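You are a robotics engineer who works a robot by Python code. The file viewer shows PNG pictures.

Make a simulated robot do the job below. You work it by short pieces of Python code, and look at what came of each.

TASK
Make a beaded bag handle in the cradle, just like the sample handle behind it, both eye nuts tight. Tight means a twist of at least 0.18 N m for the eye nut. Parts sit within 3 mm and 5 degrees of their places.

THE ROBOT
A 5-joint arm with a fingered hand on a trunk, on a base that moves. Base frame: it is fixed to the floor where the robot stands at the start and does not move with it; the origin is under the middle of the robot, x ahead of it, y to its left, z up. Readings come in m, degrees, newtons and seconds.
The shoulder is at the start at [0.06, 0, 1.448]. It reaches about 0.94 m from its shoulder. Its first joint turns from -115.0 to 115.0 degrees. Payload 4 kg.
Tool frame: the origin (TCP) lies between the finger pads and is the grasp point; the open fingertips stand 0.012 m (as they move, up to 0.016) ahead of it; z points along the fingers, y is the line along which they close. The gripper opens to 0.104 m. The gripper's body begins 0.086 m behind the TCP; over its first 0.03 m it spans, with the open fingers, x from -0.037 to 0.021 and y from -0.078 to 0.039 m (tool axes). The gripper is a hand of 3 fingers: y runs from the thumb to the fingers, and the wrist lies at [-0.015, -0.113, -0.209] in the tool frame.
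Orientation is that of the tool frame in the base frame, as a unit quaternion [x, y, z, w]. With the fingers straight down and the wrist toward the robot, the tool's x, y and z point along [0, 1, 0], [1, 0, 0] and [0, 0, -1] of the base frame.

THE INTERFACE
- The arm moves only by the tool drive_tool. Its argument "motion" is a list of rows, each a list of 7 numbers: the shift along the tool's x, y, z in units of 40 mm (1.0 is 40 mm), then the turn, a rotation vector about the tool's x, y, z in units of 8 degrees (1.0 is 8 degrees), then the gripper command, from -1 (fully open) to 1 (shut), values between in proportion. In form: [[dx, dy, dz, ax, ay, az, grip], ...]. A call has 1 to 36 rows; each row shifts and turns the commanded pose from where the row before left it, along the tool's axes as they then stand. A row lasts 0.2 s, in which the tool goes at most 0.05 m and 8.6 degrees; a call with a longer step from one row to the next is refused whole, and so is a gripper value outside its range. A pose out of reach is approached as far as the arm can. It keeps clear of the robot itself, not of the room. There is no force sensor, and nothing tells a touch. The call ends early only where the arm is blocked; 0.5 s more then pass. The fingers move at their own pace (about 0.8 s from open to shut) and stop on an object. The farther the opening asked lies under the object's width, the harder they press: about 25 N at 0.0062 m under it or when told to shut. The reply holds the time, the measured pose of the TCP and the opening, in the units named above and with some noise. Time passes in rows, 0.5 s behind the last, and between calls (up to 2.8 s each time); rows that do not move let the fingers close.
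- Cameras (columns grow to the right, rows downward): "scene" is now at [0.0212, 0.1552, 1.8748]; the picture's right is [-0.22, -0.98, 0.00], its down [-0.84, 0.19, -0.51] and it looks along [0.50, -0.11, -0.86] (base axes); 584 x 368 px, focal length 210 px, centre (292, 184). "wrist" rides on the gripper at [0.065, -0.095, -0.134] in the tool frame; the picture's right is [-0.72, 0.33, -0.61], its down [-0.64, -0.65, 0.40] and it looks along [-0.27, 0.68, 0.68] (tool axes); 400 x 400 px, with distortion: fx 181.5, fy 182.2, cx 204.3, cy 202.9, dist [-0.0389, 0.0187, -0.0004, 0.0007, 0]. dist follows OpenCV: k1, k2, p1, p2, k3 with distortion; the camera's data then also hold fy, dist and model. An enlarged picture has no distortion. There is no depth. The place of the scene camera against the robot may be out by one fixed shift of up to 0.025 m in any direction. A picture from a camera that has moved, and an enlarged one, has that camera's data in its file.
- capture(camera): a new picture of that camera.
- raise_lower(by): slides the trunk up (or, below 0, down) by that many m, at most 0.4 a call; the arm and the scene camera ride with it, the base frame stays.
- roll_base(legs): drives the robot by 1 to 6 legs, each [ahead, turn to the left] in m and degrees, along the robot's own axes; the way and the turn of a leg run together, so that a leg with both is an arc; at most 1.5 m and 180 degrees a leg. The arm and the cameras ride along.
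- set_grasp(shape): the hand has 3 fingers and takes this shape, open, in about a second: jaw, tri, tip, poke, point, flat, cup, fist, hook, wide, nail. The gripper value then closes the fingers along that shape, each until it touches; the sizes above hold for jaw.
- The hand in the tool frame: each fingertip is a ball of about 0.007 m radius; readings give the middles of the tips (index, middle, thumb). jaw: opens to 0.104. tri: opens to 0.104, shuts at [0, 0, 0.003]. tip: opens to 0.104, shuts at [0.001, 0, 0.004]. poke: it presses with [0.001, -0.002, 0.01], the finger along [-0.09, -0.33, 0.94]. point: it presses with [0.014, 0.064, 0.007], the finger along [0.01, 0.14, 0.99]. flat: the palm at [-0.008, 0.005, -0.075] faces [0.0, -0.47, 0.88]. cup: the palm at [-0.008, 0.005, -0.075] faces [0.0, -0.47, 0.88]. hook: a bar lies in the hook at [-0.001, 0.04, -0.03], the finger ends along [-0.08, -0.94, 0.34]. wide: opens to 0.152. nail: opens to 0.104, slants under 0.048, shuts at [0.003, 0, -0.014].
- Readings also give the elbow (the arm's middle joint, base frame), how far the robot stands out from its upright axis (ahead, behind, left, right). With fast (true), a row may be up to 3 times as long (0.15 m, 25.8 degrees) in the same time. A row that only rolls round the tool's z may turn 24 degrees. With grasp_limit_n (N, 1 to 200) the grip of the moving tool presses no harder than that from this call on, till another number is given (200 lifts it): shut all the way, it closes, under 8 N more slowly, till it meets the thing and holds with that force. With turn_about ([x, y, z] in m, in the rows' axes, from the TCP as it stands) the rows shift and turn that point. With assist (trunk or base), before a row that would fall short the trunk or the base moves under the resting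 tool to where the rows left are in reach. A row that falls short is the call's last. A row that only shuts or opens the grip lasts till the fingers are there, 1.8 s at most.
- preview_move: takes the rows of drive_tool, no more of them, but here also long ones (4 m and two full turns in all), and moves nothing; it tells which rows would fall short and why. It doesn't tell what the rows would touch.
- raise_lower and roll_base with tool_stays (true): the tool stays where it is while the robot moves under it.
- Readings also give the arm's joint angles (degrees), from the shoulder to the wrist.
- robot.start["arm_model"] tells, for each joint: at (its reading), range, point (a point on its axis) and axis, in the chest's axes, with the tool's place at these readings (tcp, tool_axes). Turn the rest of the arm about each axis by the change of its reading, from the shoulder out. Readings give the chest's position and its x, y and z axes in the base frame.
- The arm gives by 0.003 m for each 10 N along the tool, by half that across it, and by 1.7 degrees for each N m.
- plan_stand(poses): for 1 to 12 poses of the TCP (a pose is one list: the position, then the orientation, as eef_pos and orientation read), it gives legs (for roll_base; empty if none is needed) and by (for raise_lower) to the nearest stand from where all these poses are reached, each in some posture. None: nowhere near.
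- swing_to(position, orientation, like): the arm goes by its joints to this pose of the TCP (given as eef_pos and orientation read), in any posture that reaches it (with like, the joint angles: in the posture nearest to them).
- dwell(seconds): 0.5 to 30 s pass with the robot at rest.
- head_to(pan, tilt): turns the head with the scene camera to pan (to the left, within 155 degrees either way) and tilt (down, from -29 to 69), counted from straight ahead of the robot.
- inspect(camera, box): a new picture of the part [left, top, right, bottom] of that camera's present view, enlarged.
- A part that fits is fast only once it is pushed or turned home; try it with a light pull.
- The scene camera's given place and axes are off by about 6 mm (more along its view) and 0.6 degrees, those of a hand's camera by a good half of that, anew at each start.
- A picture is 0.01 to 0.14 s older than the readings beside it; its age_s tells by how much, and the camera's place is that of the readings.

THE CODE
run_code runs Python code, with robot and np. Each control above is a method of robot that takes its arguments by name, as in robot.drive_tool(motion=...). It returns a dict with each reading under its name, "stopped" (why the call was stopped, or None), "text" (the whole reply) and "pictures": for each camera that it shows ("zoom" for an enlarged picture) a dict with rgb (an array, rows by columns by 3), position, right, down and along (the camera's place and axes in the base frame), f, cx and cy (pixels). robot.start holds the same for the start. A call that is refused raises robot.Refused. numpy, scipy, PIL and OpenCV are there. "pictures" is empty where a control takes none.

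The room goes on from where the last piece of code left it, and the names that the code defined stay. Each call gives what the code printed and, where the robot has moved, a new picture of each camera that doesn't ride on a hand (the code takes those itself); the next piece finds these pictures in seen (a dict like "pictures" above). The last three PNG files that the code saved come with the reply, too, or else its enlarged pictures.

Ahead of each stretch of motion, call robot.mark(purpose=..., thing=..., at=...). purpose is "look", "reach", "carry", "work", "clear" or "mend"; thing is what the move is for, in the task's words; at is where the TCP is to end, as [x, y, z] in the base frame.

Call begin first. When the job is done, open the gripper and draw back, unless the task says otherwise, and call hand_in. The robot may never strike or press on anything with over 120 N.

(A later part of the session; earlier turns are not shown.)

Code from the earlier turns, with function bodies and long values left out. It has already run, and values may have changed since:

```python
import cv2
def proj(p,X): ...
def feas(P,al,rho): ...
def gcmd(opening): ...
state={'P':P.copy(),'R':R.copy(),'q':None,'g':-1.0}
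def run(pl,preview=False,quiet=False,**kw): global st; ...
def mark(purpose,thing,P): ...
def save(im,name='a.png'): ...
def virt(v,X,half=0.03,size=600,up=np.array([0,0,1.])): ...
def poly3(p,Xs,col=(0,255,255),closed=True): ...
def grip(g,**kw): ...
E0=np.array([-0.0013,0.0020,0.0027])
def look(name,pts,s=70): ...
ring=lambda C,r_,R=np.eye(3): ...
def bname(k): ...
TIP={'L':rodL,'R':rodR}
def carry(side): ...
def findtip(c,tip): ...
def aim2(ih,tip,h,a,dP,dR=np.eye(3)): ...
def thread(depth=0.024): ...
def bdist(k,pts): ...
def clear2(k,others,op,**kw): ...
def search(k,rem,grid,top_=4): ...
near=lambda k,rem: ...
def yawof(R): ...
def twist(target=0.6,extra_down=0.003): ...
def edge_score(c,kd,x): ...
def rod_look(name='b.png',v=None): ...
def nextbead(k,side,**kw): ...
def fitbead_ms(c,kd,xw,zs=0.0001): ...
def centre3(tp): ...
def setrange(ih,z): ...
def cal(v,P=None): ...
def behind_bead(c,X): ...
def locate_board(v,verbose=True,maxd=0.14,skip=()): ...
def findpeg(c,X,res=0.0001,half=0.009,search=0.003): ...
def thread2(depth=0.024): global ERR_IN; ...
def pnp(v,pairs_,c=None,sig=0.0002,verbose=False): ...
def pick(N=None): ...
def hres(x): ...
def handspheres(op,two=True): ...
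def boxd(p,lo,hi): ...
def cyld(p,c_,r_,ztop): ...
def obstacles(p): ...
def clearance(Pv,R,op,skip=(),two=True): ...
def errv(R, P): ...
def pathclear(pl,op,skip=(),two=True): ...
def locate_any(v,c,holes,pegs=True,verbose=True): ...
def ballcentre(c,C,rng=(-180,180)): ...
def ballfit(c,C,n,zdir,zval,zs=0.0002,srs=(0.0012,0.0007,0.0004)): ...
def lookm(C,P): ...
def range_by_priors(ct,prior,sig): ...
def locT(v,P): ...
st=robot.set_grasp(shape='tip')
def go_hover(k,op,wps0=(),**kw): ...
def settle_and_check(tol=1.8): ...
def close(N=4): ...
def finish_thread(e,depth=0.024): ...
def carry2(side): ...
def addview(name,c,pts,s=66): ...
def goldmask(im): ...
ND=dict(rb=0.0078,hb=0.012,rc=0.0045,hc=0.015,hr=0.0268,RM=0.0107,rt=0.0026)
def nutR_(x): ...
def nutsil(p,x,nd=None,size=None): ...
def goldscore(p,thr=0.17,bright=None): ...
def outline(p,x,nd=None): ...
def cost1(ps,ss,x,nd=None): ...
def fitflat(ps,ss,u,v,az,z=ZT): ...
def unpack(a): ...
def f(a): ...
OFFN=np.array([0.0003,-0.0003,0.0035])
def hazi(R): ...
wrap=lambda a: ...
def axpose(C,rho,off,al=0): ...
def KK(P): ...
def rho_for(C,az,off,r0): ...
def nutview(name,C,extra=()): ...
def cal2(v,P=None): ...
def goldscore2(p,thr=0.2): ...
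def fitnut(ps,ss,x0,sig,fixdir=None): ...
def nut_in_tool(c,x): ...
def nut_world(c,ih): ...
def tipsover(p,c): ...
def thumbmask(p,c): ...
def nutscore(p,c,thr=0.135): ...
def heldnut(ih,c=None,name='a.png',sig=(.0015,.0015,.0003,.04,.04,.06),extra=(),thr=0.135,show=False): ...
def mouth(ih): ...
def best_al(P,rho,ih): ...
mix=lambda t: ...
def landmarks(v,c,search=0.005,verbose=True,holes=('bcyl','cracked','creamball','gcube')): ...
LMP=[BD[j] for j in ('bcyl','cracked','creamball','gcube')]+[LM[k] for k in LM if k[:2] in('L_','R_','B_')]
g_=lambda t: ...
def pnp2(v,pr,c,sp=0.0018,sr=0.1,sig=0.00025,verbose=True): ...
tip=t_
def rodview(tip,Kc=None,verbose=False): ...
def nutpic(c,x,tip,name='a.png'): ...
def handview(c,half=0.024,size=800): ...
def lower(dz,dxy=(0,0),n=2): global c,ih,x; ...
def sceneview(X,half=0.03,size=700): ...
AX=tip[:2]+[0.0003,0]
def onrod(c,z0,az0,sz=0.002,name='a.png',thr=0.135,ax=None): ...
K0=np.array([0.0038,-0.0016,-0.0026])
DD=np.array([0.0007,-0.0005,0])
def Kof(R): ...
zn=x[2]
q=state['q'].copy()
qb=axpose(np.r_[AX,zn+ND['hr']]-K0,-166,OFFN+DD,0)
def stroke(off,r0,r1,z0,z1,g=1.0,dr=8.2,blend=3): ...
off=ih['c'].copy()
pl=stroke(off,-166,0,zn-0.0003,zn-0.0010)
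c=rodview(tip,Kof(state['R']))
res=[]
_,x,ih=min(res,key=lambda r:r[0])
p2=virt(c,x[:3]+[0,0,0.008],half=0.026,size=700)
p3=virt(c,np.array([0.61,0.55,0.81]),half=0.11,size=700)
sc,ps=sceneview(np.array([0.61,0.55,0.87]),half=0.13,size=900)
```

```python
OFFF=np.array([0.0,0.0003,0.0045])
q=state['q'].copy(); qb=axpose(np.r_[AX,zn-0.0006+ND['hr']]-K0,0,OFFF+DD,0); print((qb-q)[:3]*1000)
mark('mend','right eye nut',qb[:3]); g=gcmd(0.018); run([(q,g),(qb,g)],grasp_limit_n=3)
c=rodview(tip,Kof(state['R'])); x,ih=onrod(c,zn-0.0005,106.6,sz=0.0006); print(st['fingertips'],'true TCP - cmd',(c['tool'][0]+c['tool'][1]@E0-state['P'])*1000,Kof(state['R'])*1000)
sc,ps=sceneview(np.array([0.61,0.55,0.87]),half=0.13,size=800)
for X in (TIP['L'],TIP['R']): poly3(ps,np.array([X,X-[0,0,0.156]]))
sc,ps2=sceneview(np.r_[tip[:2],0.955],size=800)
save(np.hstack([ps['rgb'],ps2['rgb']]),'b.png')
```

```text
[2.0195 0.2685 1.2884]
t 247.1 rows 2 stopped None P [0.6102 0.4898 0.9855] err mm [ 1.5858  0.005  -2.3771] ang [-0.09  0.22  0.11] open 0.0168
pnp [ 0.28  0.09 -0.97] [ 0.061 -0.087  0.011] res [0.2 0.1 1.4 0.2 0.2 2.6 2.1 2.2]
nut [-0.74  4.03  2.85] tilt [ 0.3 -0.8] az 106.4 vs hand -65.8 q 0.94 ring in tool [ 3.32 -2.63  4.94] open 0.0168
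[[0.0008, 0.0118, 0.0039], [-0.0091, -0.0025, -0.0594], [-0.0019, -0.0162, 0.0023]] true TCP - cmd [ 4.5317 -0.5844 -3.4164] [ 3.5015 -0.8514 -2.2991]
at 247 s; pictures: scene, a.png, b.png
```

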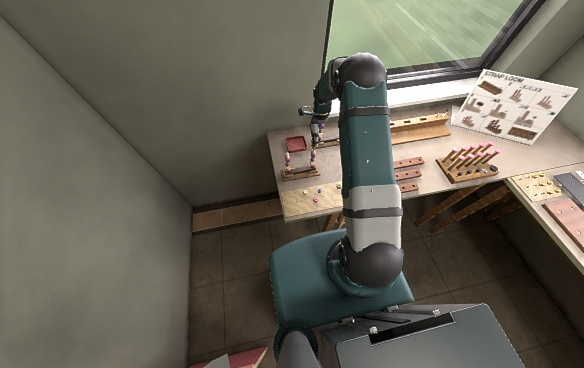

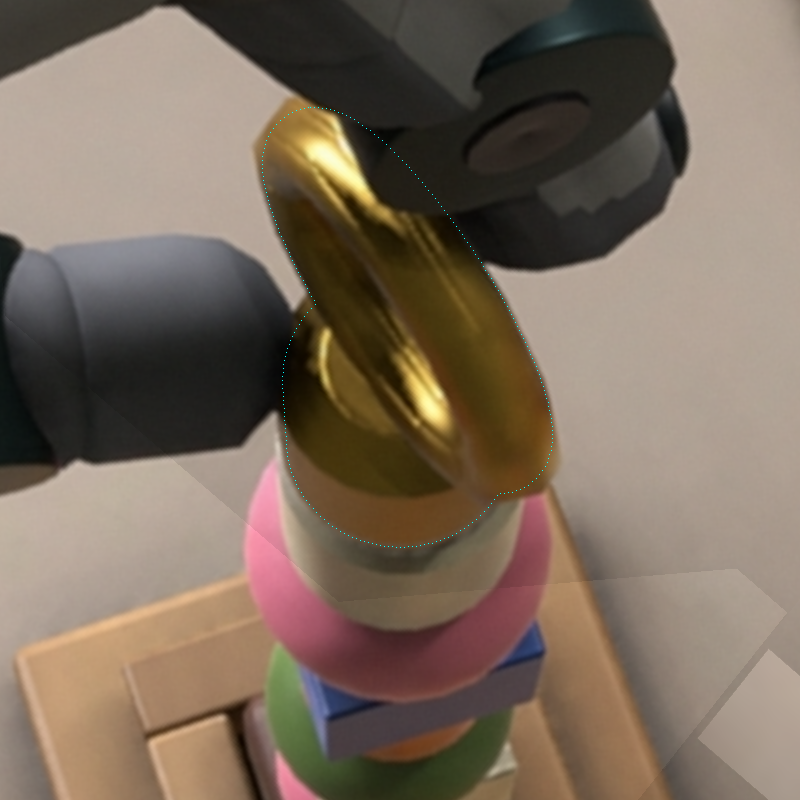

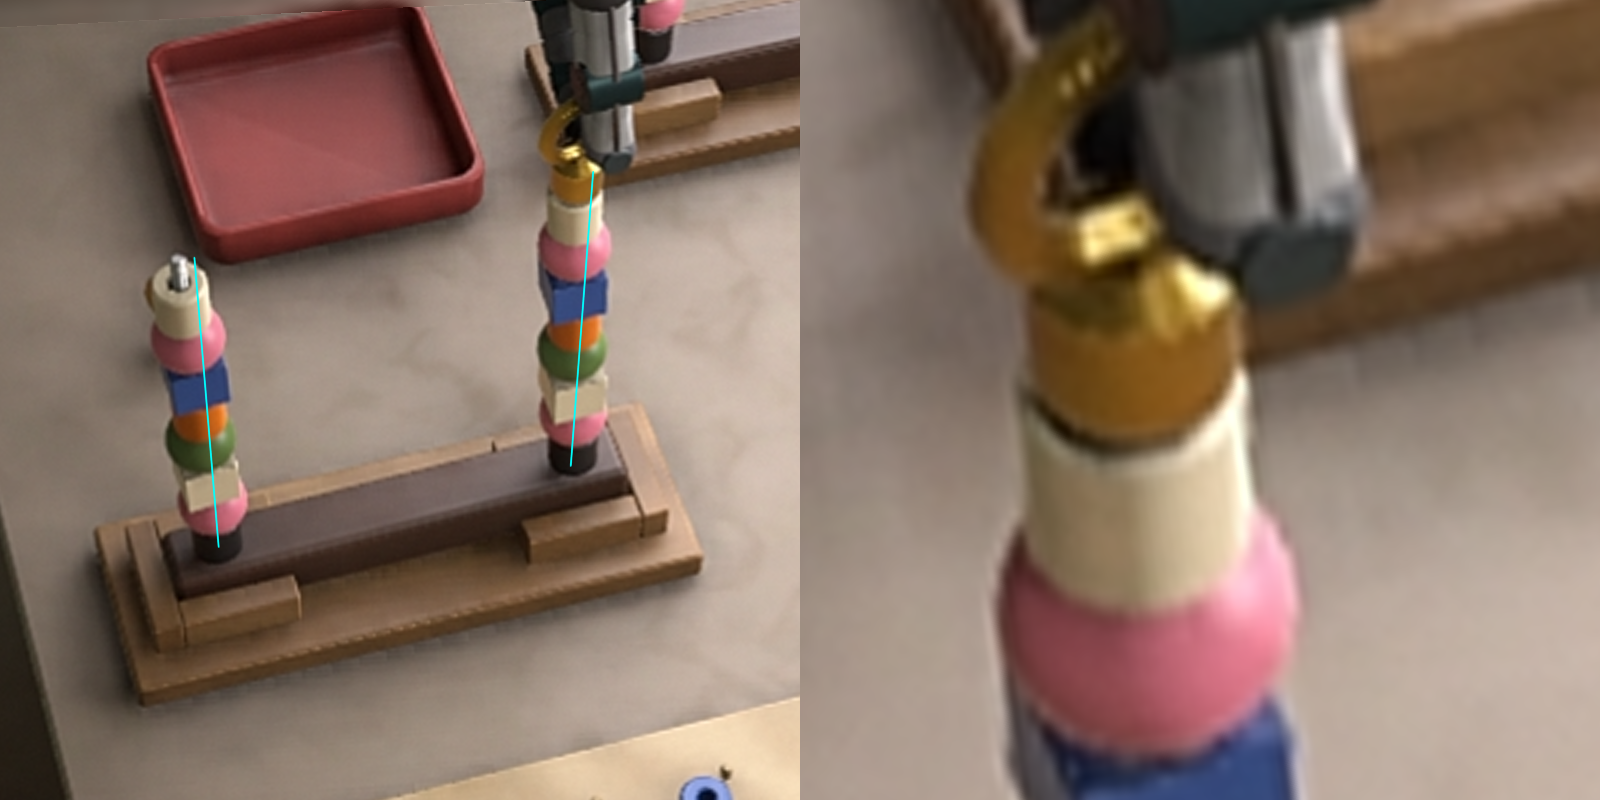

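```python
grip(gcmd(0.034),quiet=True)
c=rodview(tip,Kof(state['R'])); x,ih=onrod(c,zn-0.0005,106.6,sz=0.0006); print(st['fingertips'],'true TCP - cmd',(c['tool'][0]+c['tool'][1]@E0-state['P'])*1000,Kof(state['R'])*1000)
def scenepic(name='b.png',X=None):
    sc,ps=sceneview(np.array([0.61,0.55,0.87]),half=0.13,size=800)
    for X_ in (TIP['L'],TIP['R']): poly3(ps,np.array([X_,X_-[0,0,0.156]]))
    sc,ps2=sceneview(np.r_[tip[:2],0.955] if X is None else X,size=800)
    save(np.hstack([ps['rgb'],ps2['rgb']]),name); return ps2
ps2=scenepic()
```

```text
pnp [ 0.18  0.16 -1.02] [ 0.068 -0.086  0.014] res [0.2 0.2 1.4 0.2 0.2 2.6 2.  2.3]
nut [-0.07 -0.16  3.14] tilt [ 1.4 -0.2] az 105.9 vs hand -66.4 q 0.94 ring in tool [-1.33 -1.51  3.56] open 0.0329
[[-0.0003, 0.0243, 0.0038], [-0.0083, -0.0041, -0.0497], [-0.0002, -0.0254, 0.0028]] true TCP - cmd [ 4.3963 -0.4426 -3.5378] [ 3.5015 -0.8514 -2.2991]
at 248 s; pictures: scene, a.png, b.png
```

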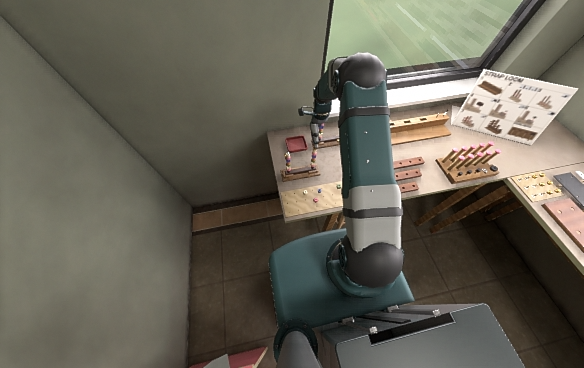

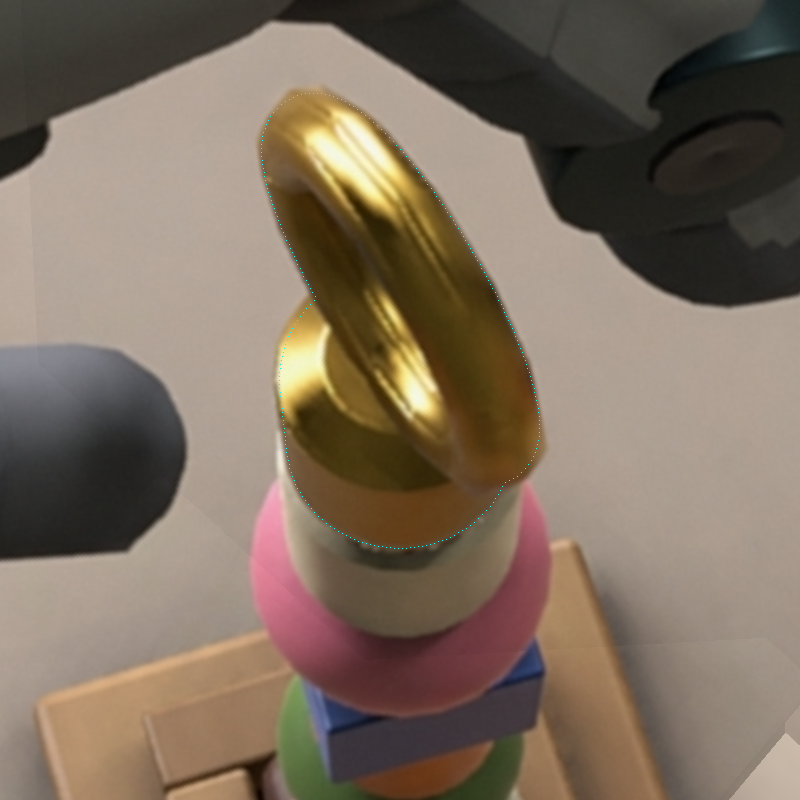

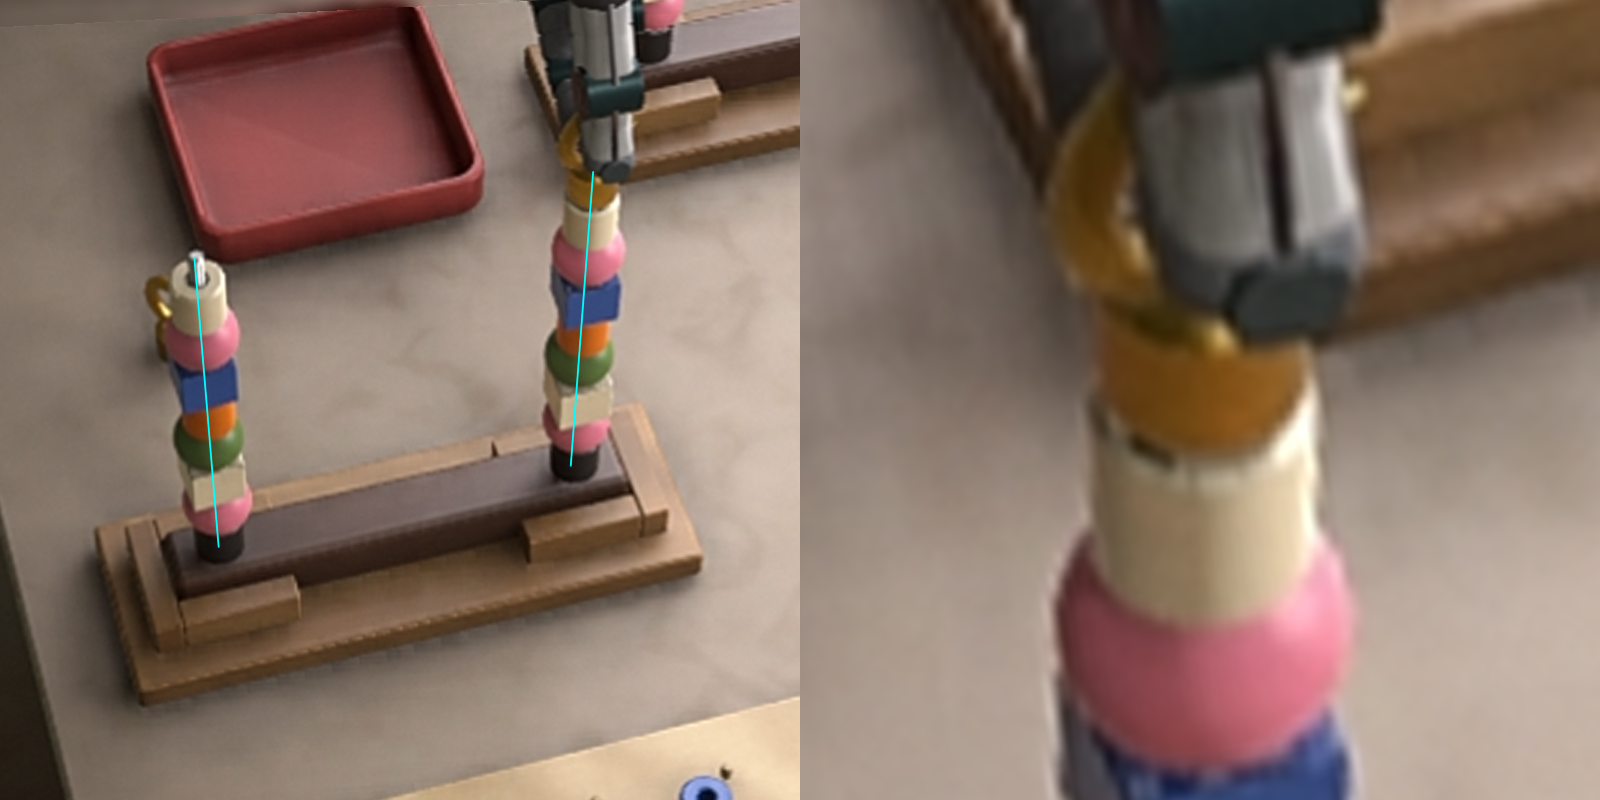

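```python
K0=np.array([0.0042,-0.0013,-0.0029]); DD=np.array([0.00095,-0.0001,0]); OFFF=np.array([0.0,0.0006,0.0048])
zn=0.957; log=[('start',-19.5,-166),('a',-74.1,0)]
g=gcmd(0.020); pl=stroke(OFFF,0,170,zn,zn-0.0003,g=g,blend=2); print(len(pl),(pl[0][0]-state['q'])[:3]*1000,run(pl,preview=True)); print(pathclear(pl,0.02,skip=['rodR','stackR'],two=False))
mark('work','right eye nut',pl[-1][0][:3]); run(pl,grasp_limit_n=3)
def findnut(c,z,azs,name='a.png',sz=0.0006):
    res=[]
    for az in azs:
        x0=np.r_[AX,z,0,0,np.radians(az)]; p=virt(c,x0[:3]+[0,0,0.016],half=0.03,size=400); s=nutscore(p,c)
        x_,q_=fitnut([p],[s],x0,(.002,.002,sz,.015,.015,.3)); res.append((cost1([p],[s],x_),x_))
    x_=min(res,key=lambda r:r[0])[1]; x,ih=onrod(c,z,np.degrees(x_[5]),sz=sz,name=name,ax=x_[:2]); print('axis off',((x[:2]-AX)*1000).round(2),'lead',round((hazi(c['tool'][1])-np.degrees(x[5]))%180,1))
    return x,ih
c=rodview(tip,Kof(state['R'])); h_=hazi(c['tool'][1]); x,ih=findnut(c,zn-0.0003,[h_-45,h_-100,h_-160]); print(st['fingertips'],'true TCP - cmd',(c['tool'][0]+c['tool'][1]@E0-state['P'])*1000,Kof(state['R'])*1000)
ps2=scenepic()
```

```text
21 [-0.6258 -0.585   0.6959] every row is in reach
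fingertips at the last pose, as now bent (base frame): [[0.754, 0.131, 0.969], [0.75, 0.143, 1.028], [0.79, 0.114, 1.0]]
[(94.5, 'sample0.40', 'h'), (102.6, 'stackL', 't'), (104.7, 'rodL', 't'), (154.1, 'cradle', 'f'), (170.6, 'sample0.28', 'h')]
Traceback (most recent call last):
  File "code147", line 4, in <module>
    mark('work','right eye nut',pl[-1][0][:3]); run(pl,grasp_limit_n=3)
                                                ~~~^^^^^^^^^^^^^^^^^^^^
  File "code13", line 34, in run
    st=robot.drive_tool(motion=rows,**kw)
Refused: row 1 steps farther than a row can; nothing moved
at 248 s; pictures: scene
```

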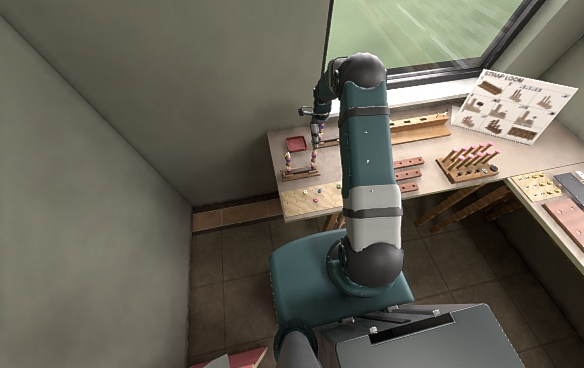

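```python
def findnut(c,z,azs,name='a.png',sz=0.0006):
    res=[]
    for az in azs:
        x0=np.r_[AX,z,0,0,np.radians(az)]; p=virt(c,x0[:3]+[0,0,0.016],half=0.03,size=400); s=nutscore(p,c)
        x_,q_=fitnut([p],[s],x0,(.002,.002,sz,.015,.015,.3)); res.append((cost1([p],[s],x_),x_))
    x_=min(res,key=lambda r:r[0])[1]; x,ih=onrod(c,z,np.degrees(x_[5]),sz=sz,name=name,ax=x_[:2]); print('axis off',((x[:2]-AX)*1000).round(2),'lead',round((hazi(c['tool'][1])-np.degrees(x[5]))%180,1))
    return x,ih
pl=stroke(OFFF,0,170,zn,zn-0.0003,g=g,blend=2,dr=7.8)
mark('work','right eye nut',pl[-1][0][:3]); run(pl,grasp_limit_n=3)
c=rodview(tip,Kof(state['R'])); h_=hazi(c['tool'][1]); x,ih=findnut(c,zn-0.0003,[h_-45,h_-100,h_-160]); print(st['fingertips'],'true TCP - cmd',(c['tool'][0]+c['tool'][1]@E0-state['P'])*1000,Kof(state['R'])*1000)
ps2=scenepic()
```

```text
t 252.8 rows 22 stopped None P [0.6044 0.492  0.9864] err mm [ 1.4237  0.628  -2.5976] ang [ 0.04 -0.02 -0.01] open 0.0214
pnp [-0.06 -0.32 -0.1 ] [-0.026  0.021 -0.035] res [0.1 0.2 2.5 0.1 0.1 1.  0.1 0.1 0.3]
nut [-0.12 -1.39  3.37] tilt [-2.5  4.1] az -255.3 vs hand -80.1 q 0.9 ring in tool [13.64 -5.8   8.58] open 0.0214
axis off [  7.04 -14.3 ] lead 80.1
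[[0.0004, 0.017, 0.0047], [-0.009, -0.0037, -0.0463], [0.0, -0.0181, 0.0033]] true TCP - cmd [ 4.703  -2.4485 -3.0908] [ 4.3572 -2.2403 -2.8398]
at 253 s; pictures: scene, a.png, b.png
```

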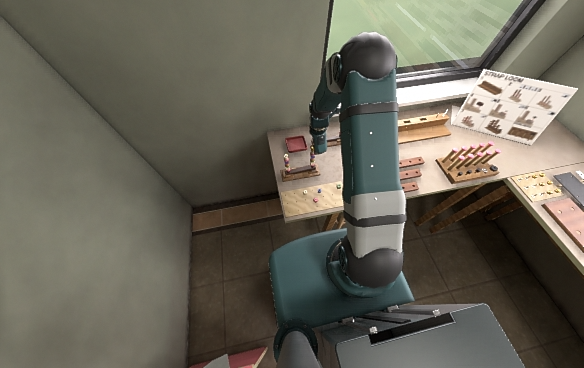

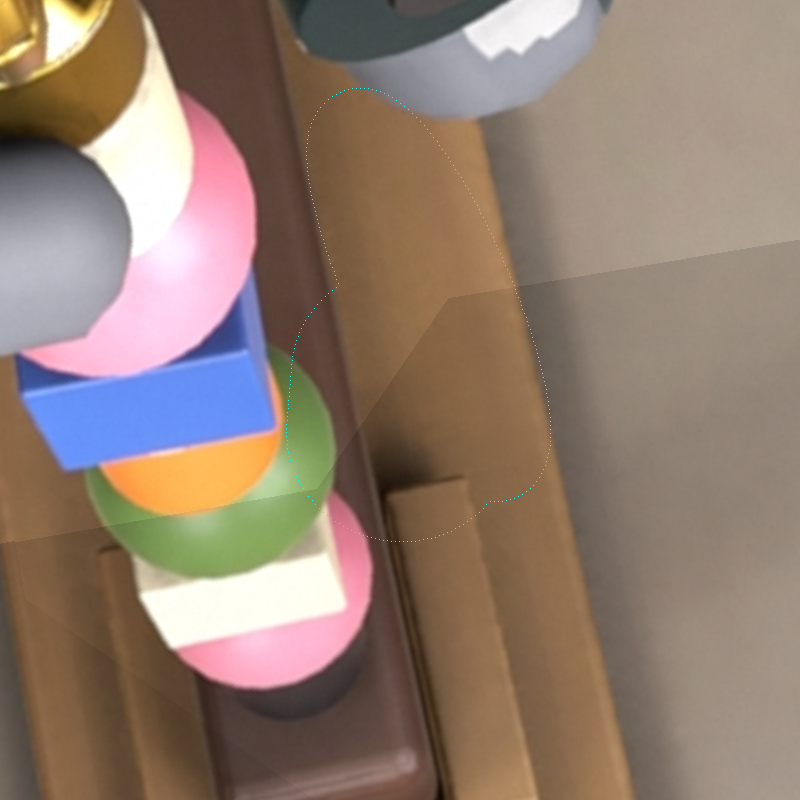

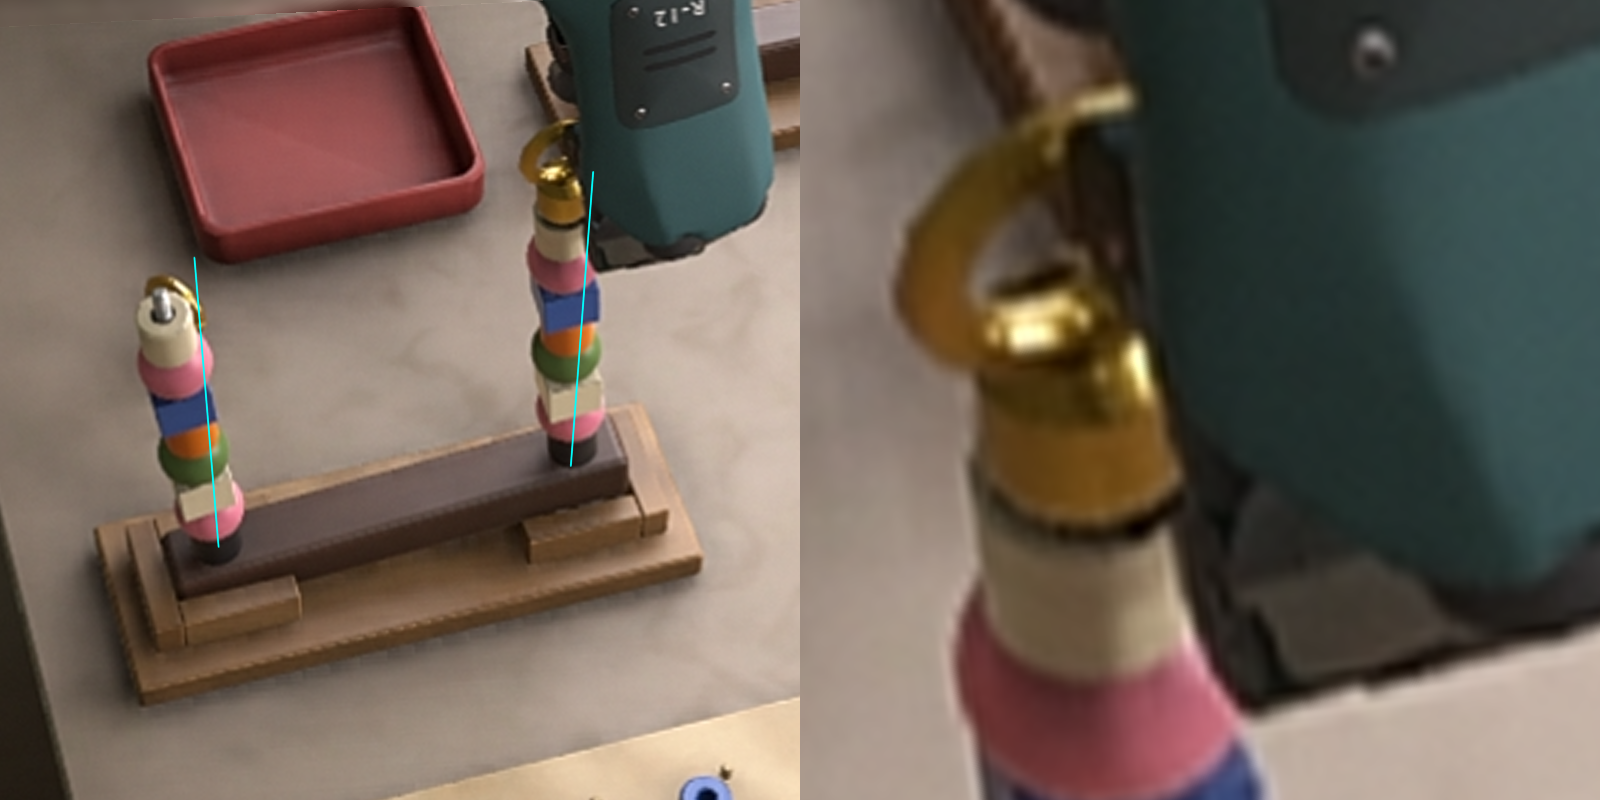

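```python
v=look('n',[tip+[0,0,0.015],tip+[-0.015,0.012,0.02],tip+[-0.015,0.012,-0.02],tip+[-0.01,0.006,-0.08]]+LMP); c=pnp2(v,landmarks(v,cal2(v),verbose=False),cal2(v,P=state['P']+Kof(state['R'])),sp=0.001)
p1=virt(c,tip+[-0.01,0.008,0.01],half=0.045,size=800); tipsover(p1,c)
p2=virt(c,np.array([0.61,0.50,0.81]),half=0.07,size=800)
save(np.hstack([p1['rgb'],p2['rgb']]),'a.png')
sc,ps=sceneview(np.array([0.61,0.49,0.81]),half=0.045,size=800); sc,ps2=sceneview(np.array([0.61,0.62,0.81]),half=0.045,size=800); save(np.hstack([ps2['rgb'],ps['rgb']]),'b.png')
```

```text
pnp [ 1.7  -0.75  0.79] [-0.035 -0.041 -0.025] res [0.3 0.6 1.9 0.4 0.1 4.4 0.6 0.1 0.1 0.4 0.4]
at 253 s; pictures: a.png, b.png
```

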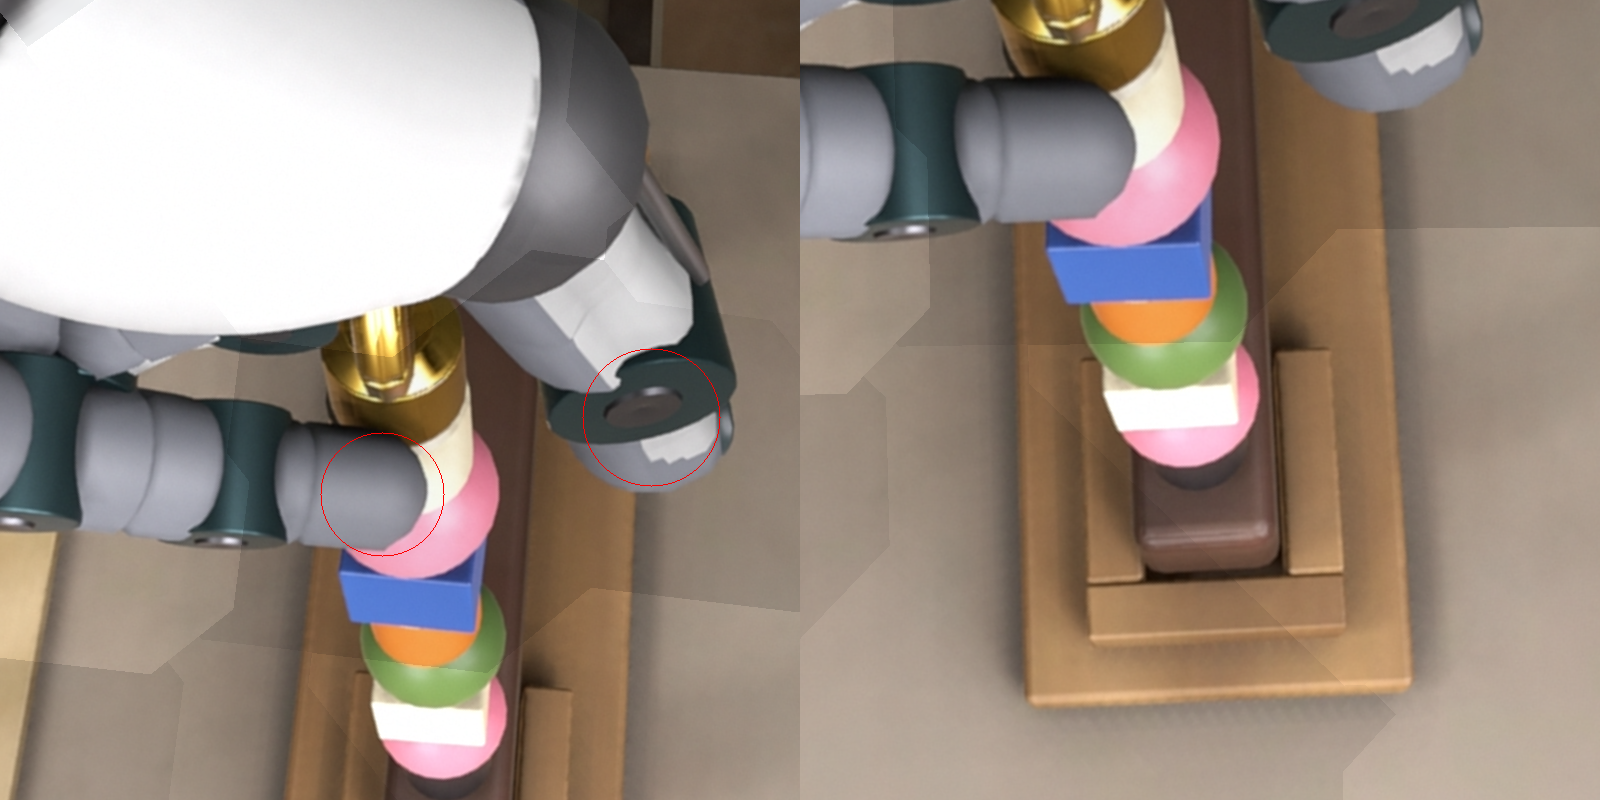

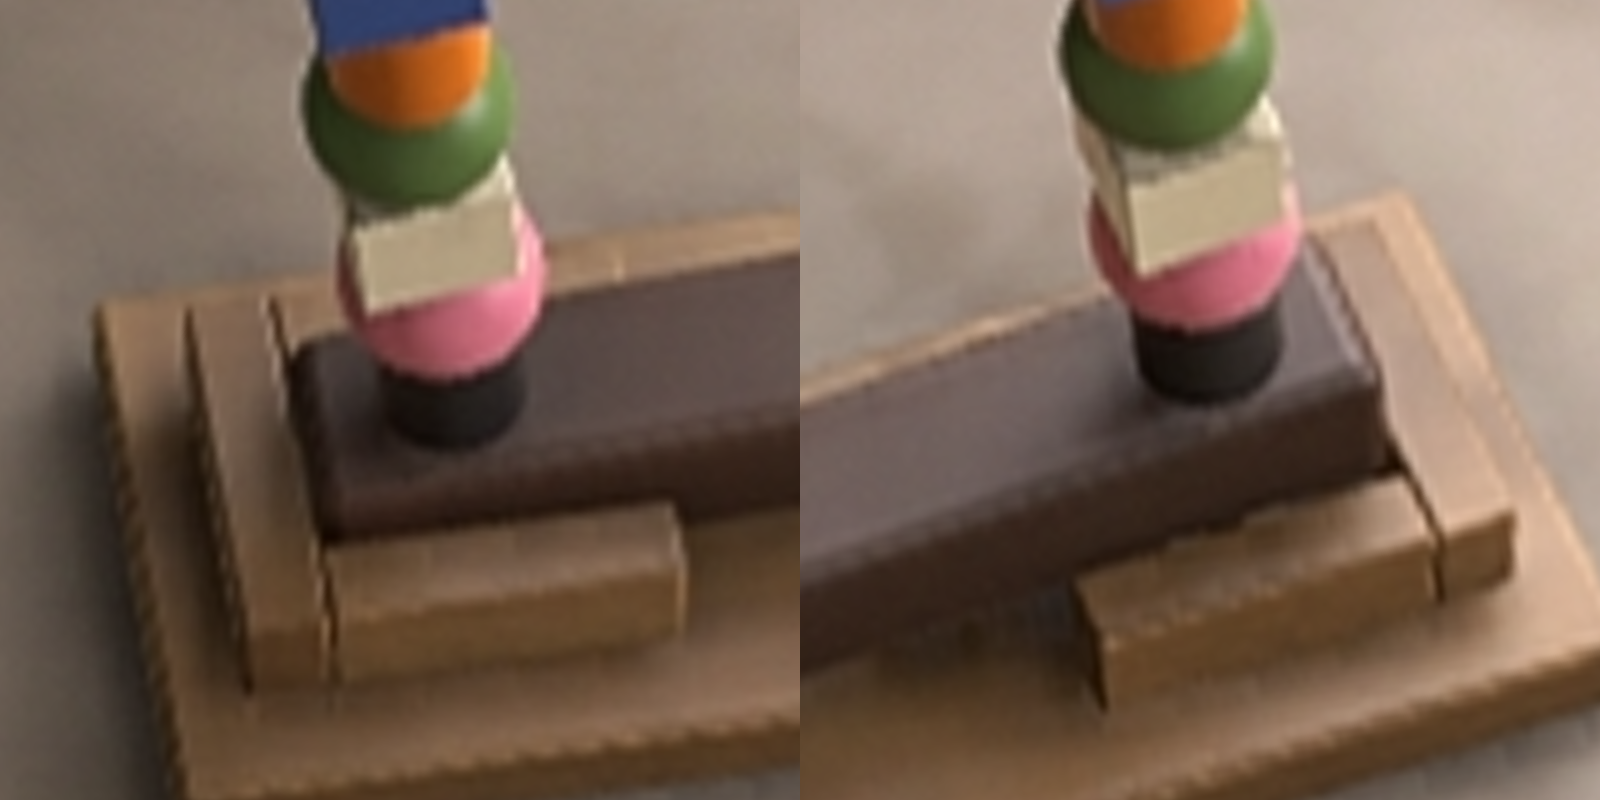

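```python
q=state['q'].copy(); g=state['g']; pl=[(q+np.array([0.007*t,-0.0165*t,-0.003*t,0,0]),g) for t in np.linspace(0,1,9)[1:]]
mark('mend','handle in the cradle',pl[-1][0][:3]); run(pl)
v=look('n',[tip+[0,0,0.015],tip+[0,0,-0.02],tip+[0,0,-0.08]]+LMP); c0=cal2(v,P=state['P']+Kof(state['R'])); c=pnp2(v,landmarks(v,c0,verbose=False),c0,sp=0.001)
p1=virt(c,tip+[0,0,0.01],half=0.04,size=800); tipsover(p1,c); poly3(p1,ring(np.r_[AX,0.957],0.00765))
p2=virt(c,np.array([0.61,0.50,0.81]),half=0.07,size=800)
save(np.hstack([p1['rgb'],p2['rgb']]),'a.png'); ps2=scenepic()
```

```text
t 254.9 rows 8 stopped None P [0.6137 0.4757 0.9846] err mm [ 3.7371  0.7967 -1.3976] ang [-0.06  0.03  0.33] open 0.0214
pnp [0.98 0.24 0.03] [ 0.019 -0.019 -0.069] res [0.1 0.2 8.9 0.  5.1 0.3 0.4 0.  0.2]
at 255 s; pictures: scene, a.png, b.png
```

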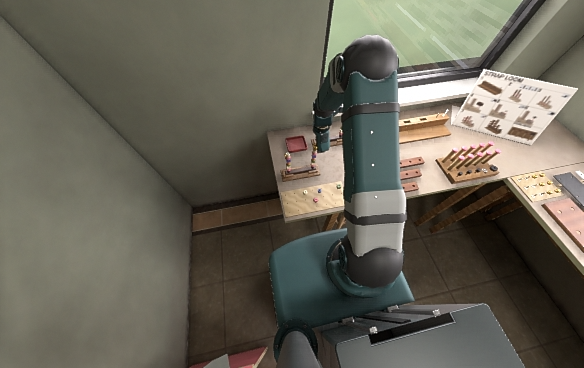

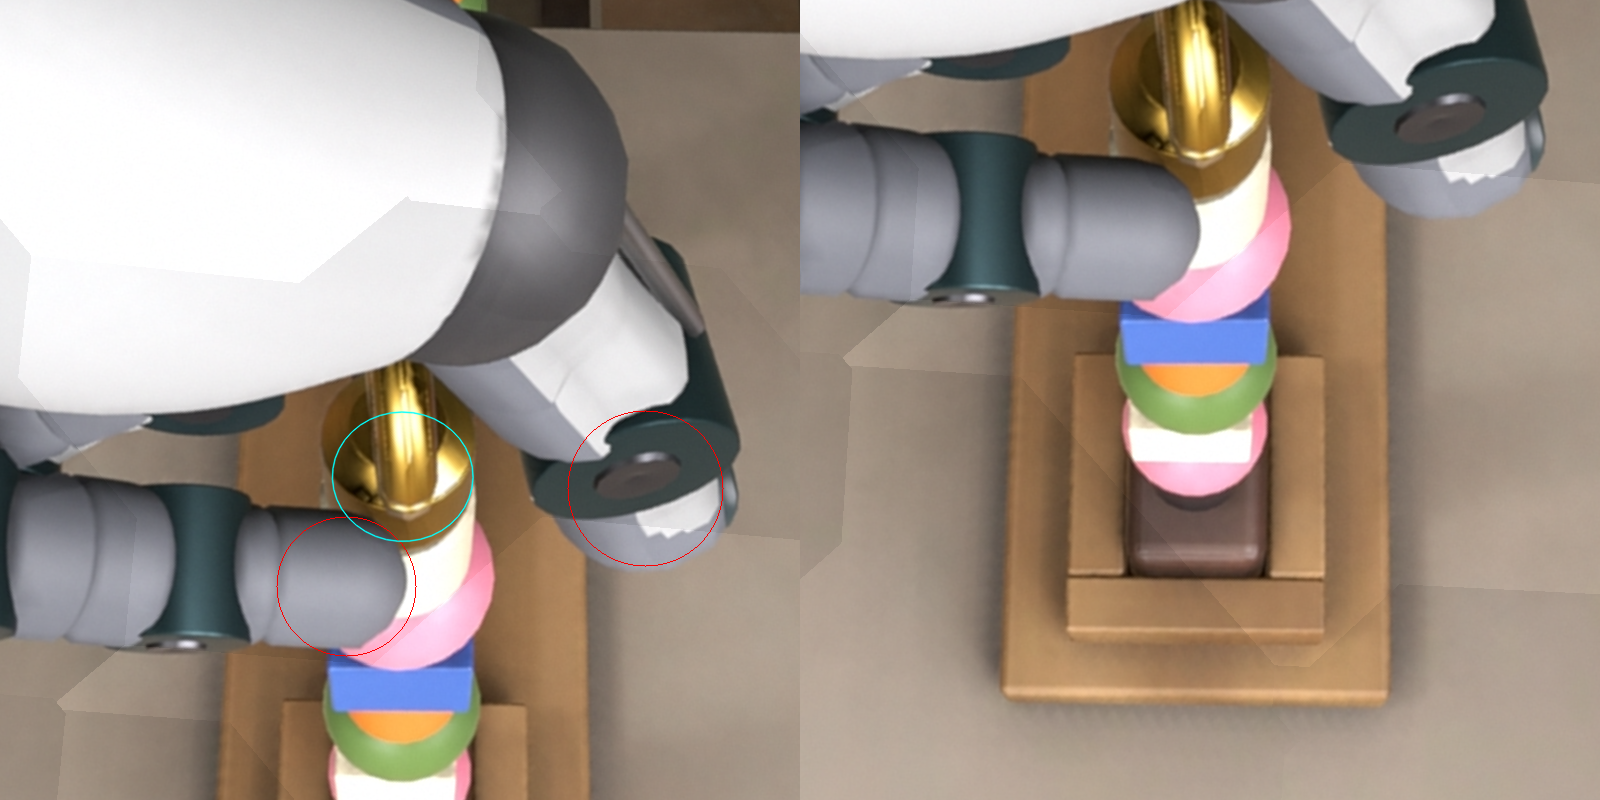

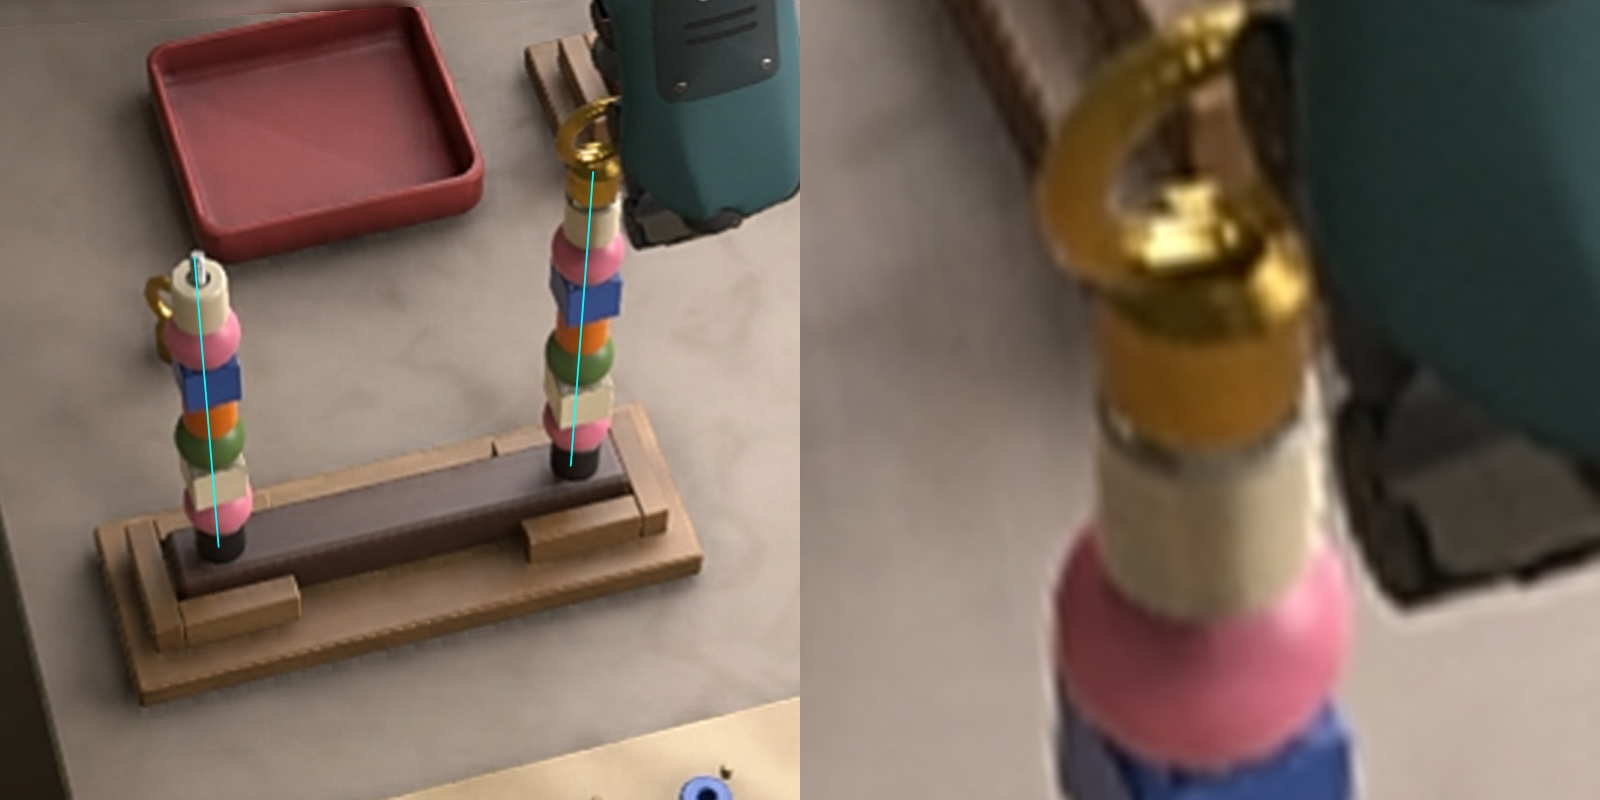

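```python
log.append(('b',-89,170))
q=state['q'].copy(); g=gcmd(0.042)
pl=[(q+[-0.001,-0.002,0,0,0],g),(q+[-0.004,-0.003,0.008,0,0],g),(q+[-0.009,-0.001,0.028,0,-4],g),(q+[-0.012,0.004,0.043,0,-9],g)]
mark('clear','right eye nut',pl[-1][0][:3]); run(pl)
st=robot.set_grasp(shape='jaw'); state['g']=-1; print(st['fingertips'],st['stopped'])
c=rodview(tip,Kof(state['R'])); x,ih=onrod(c,0.957,-89,sz=0.001)
```

```text
t 256.1 rows 4 stopped None P [0.5988 0.4796 1.0271] err mm [ 0.8974  0.6998 -1.8976] ang [ 0.03 -0.1  -0.09] open 0.0422
[[0.006, 0.0595, 0.0025], [-0.0108, 0.0546, 0.0043], [0.0001, -0.0576, 0.0022]] None
pnp [-0.09  0.18 -0.38] [-0.031  0.021 -0.007] res [0.1 0.2 0.1 0.3 1.  0.6 0.2 0.1 0.3]
nut [-0.35 -1.56  4.58] tilt [-2.2  0.7] az -77.4 vs hand -89.3 q 0.92 ring in tool [-9.98 17.95 39.11] open 0.0951
at 259 s; pictures: scene, a.png
```

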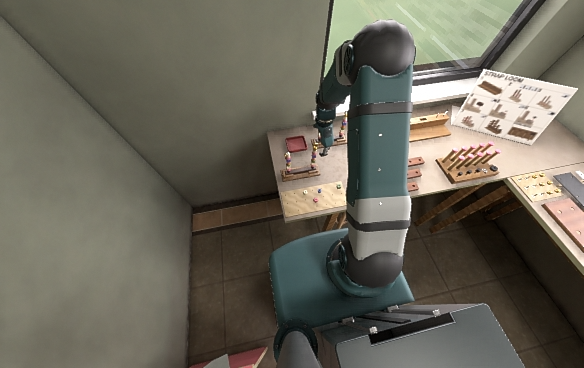

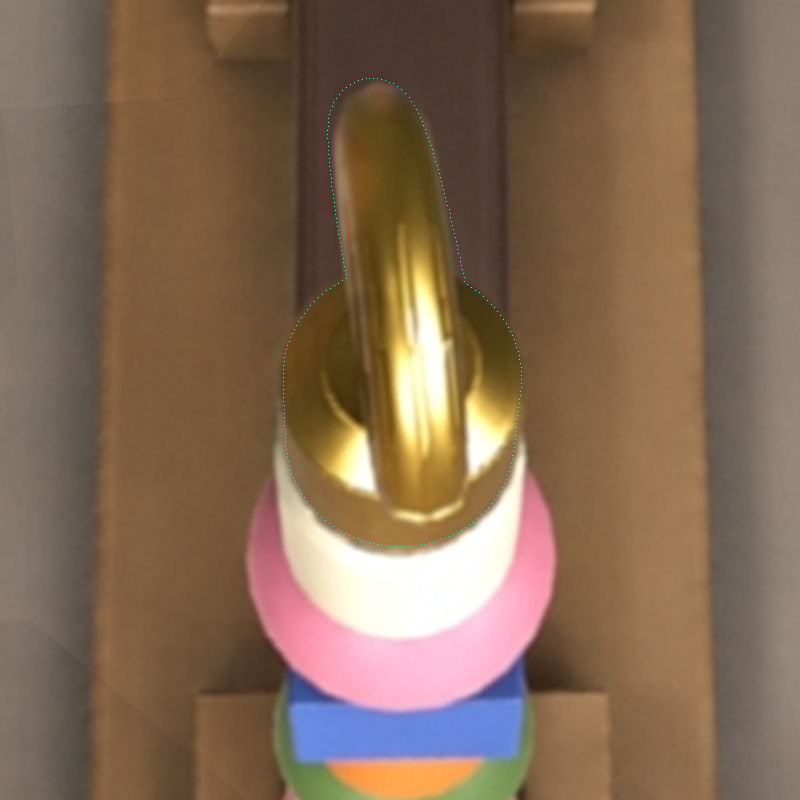

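```python
log[-1]=('b',-77.4,170); OFFJ=np.array([-0.0028,0.0026,0.0072]); azn=-77.4
def nutdist(p,x):
    L=(p-x[:3])@nutR_(x); d1=np.hypot(np.hypot(L[:,0],L[:,2]-ND['hr'])-ND['RM'],L[:,1])-ND['rt']
    r=np.hypot(L[:,0],L[:,1]); dz=np.maximum(L[:,2]-ND['hc'],0); d2=np.maximum.reduce([r-ND['rb'],L[:,2]-ND['hc'],(r-ND['rb'])*0.72+(L[:,2]-ND['hb'])*0.69])
    return np.minimum(d1,d2)
def nutclear(pl,op,x,two=True):
    S_=handspheres(op,two); out=[]
    for q,g in pl:
        R=feas(q[:3],q[3],q[4]); p=q[:3]+Kof(R)+np.array([s[1] for s in S_])@R.T; d=nutdist(p,x)-np.array([s[2] for s in S_]); out.append(round(float(d.min())*1000,1))
    return out
def rho_lead(az,lead,off,r0): return rho_for(np.r_[AX,0.98]-K0,az+lead+180*np.round((-6-r0-az-lead)/180),off+DD,r0)
r1=rho_lead(azn,88,OFFJ,-16); print(r1)
q=state['q'].copy(); n=13; g=gcmd(0.040); pl=[]
e0=q-axpose(np.r_[AX,zn+ND['hr']]-K0,q[4],OFFJ+DD,0)
for i in range(1,n+1):
    t=i/n; s=t*t*(3-2*t)*0.5+0.5*t; qq=axpose(np.r_[AX,zn+ND['hr']]-K0,q[4]+(r1-q[4])*s,OFFJ+DD,0); qq[:2]+=e0[:2]*max(0,1-t*3); qq[2]+=e0[2]*np.clip((0.92-t)/0.62,0,1); pl.append((qq,g))
xn=np.r_[AX,zn,0,0,np.radians(azn)]; print(nutclear(pl,0.04,xn),pathclear(pl,0.06,skip=['rodR','stackR']),np.diff([p[0][4] for p in pl]).round(1)); print(run(pl,preview=True))
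```

```text
-17.077496509252516
[22.3, 21.0, 18.1, 15.0, 10.8, 8.2, 6.1, 3.9, 4.0, 6.1, 8.7, 8.6, 8.6] [(99.4, 'stackL', 'f'), (99.6, 'sample0.40', 'h'), (104.6, 'rodL', 'f'), (145.9, 'cradle', 'f'), (167.9, 'plate', 'f')] [-11.  -13.2 -14.9 -16.1 -16.9 -17.1 -16.9 -16.1 -14.9 -13.2 -11.   -8.3]
every row is in reach
fingertips at the last pose, as now bent (base frame): [[0.819, 0.113, 0.952], [0.813, 0.098, 0.952], [0.73, 0.138, 1.025]]
at 261 s; pictures: scene
```

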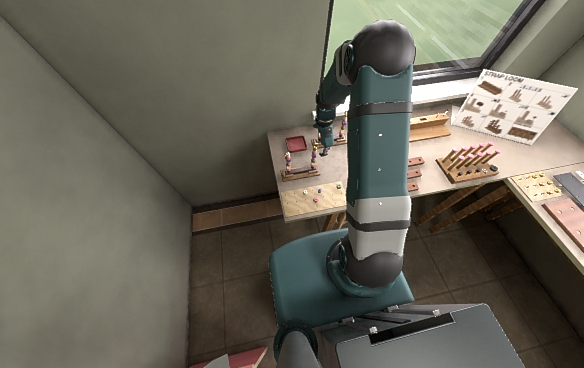

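```python
pl=[(qq,gcmd(0.048) if i<len(pl)-1 else gcmd(0.030)) for i,(qq,_) in enumerate(pl)]
mark('reach','right eye nut',pl[-1][0][:3]); run(pl,fast=True)
def tipsover(p,c):
    for t_ in np.array(st['fingertips']):
        X=c['tool'][0]+c['tool'][1]@(t_+E0); px=proj(p,X)[0]; cv2.circle(p['rgb'],(int(px[0]),int(px[1])),int(0.007*p['f']/((X-p['position'])@p['along'])),(255,0,0),1)
def status(z,az,sz=0.0005,scene=True):
    global c,x,ih
    c=rodview(tip,Kof(state['R'])); x,ih=onrod(c,z,az,sz=sz,name=None)
    print('lead',round((hazi(c['tool'][1])-np.degrees(x[5]))%180,1),'tips',st['fingertips'],'K err',((c['tool'][0]+c['tool'][1]@E0-state['P']-Kof(state['R']))*1000).round(1))
    p2=virt(c,x[:3]+[0,0,0.012],half=0.03,size=800); p2['rgb']=outline(p2,x); tipsover(p2,c); ims=[p2['rgb']]
    if scene:
        sc,ps=sceneview(np.r_[tip[:2],0.955],half=0.04,size=800); poly3(ps,np.array([np.r_[AX,0.99],np.r_[AX,0.9]])); ims.append(ps['rgb'])
    save(np.hstack(ims),'a.png')
status(zn,azn)
```

```text
t 263.9 rows 13 stopped None P [0.6088 0.4937 0.9903] err mm [ 1.329   0.8669 -2.1179] ang [-0.06  0.47  0.23] open 0.0348
pnp [ 0.34 -0.04 -0.92] [ 0.032 -0.034 -0.094] res [0.1 0.2 1.5 0.2 0.3 0.1 0.9 0.3 0.2 2.8 1.9 1.7 0.2]
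nut [ 0.33 -0.49  3.48] tilt [1.6 0. ] az -82.0 vs hand 86.9 q 0.89 ring in tool [-4.22  1.23  6.46] open 0.0348
lead 93.1 tips [[0.006, 0.0217, 0.0045], [-0.0109, 0.0242, 0.0023], [0.0005, -0.0247, 0.0026]] K err [ 0.7  0.3 -0.9]
at 264 s; pictures: scene, a.png
```

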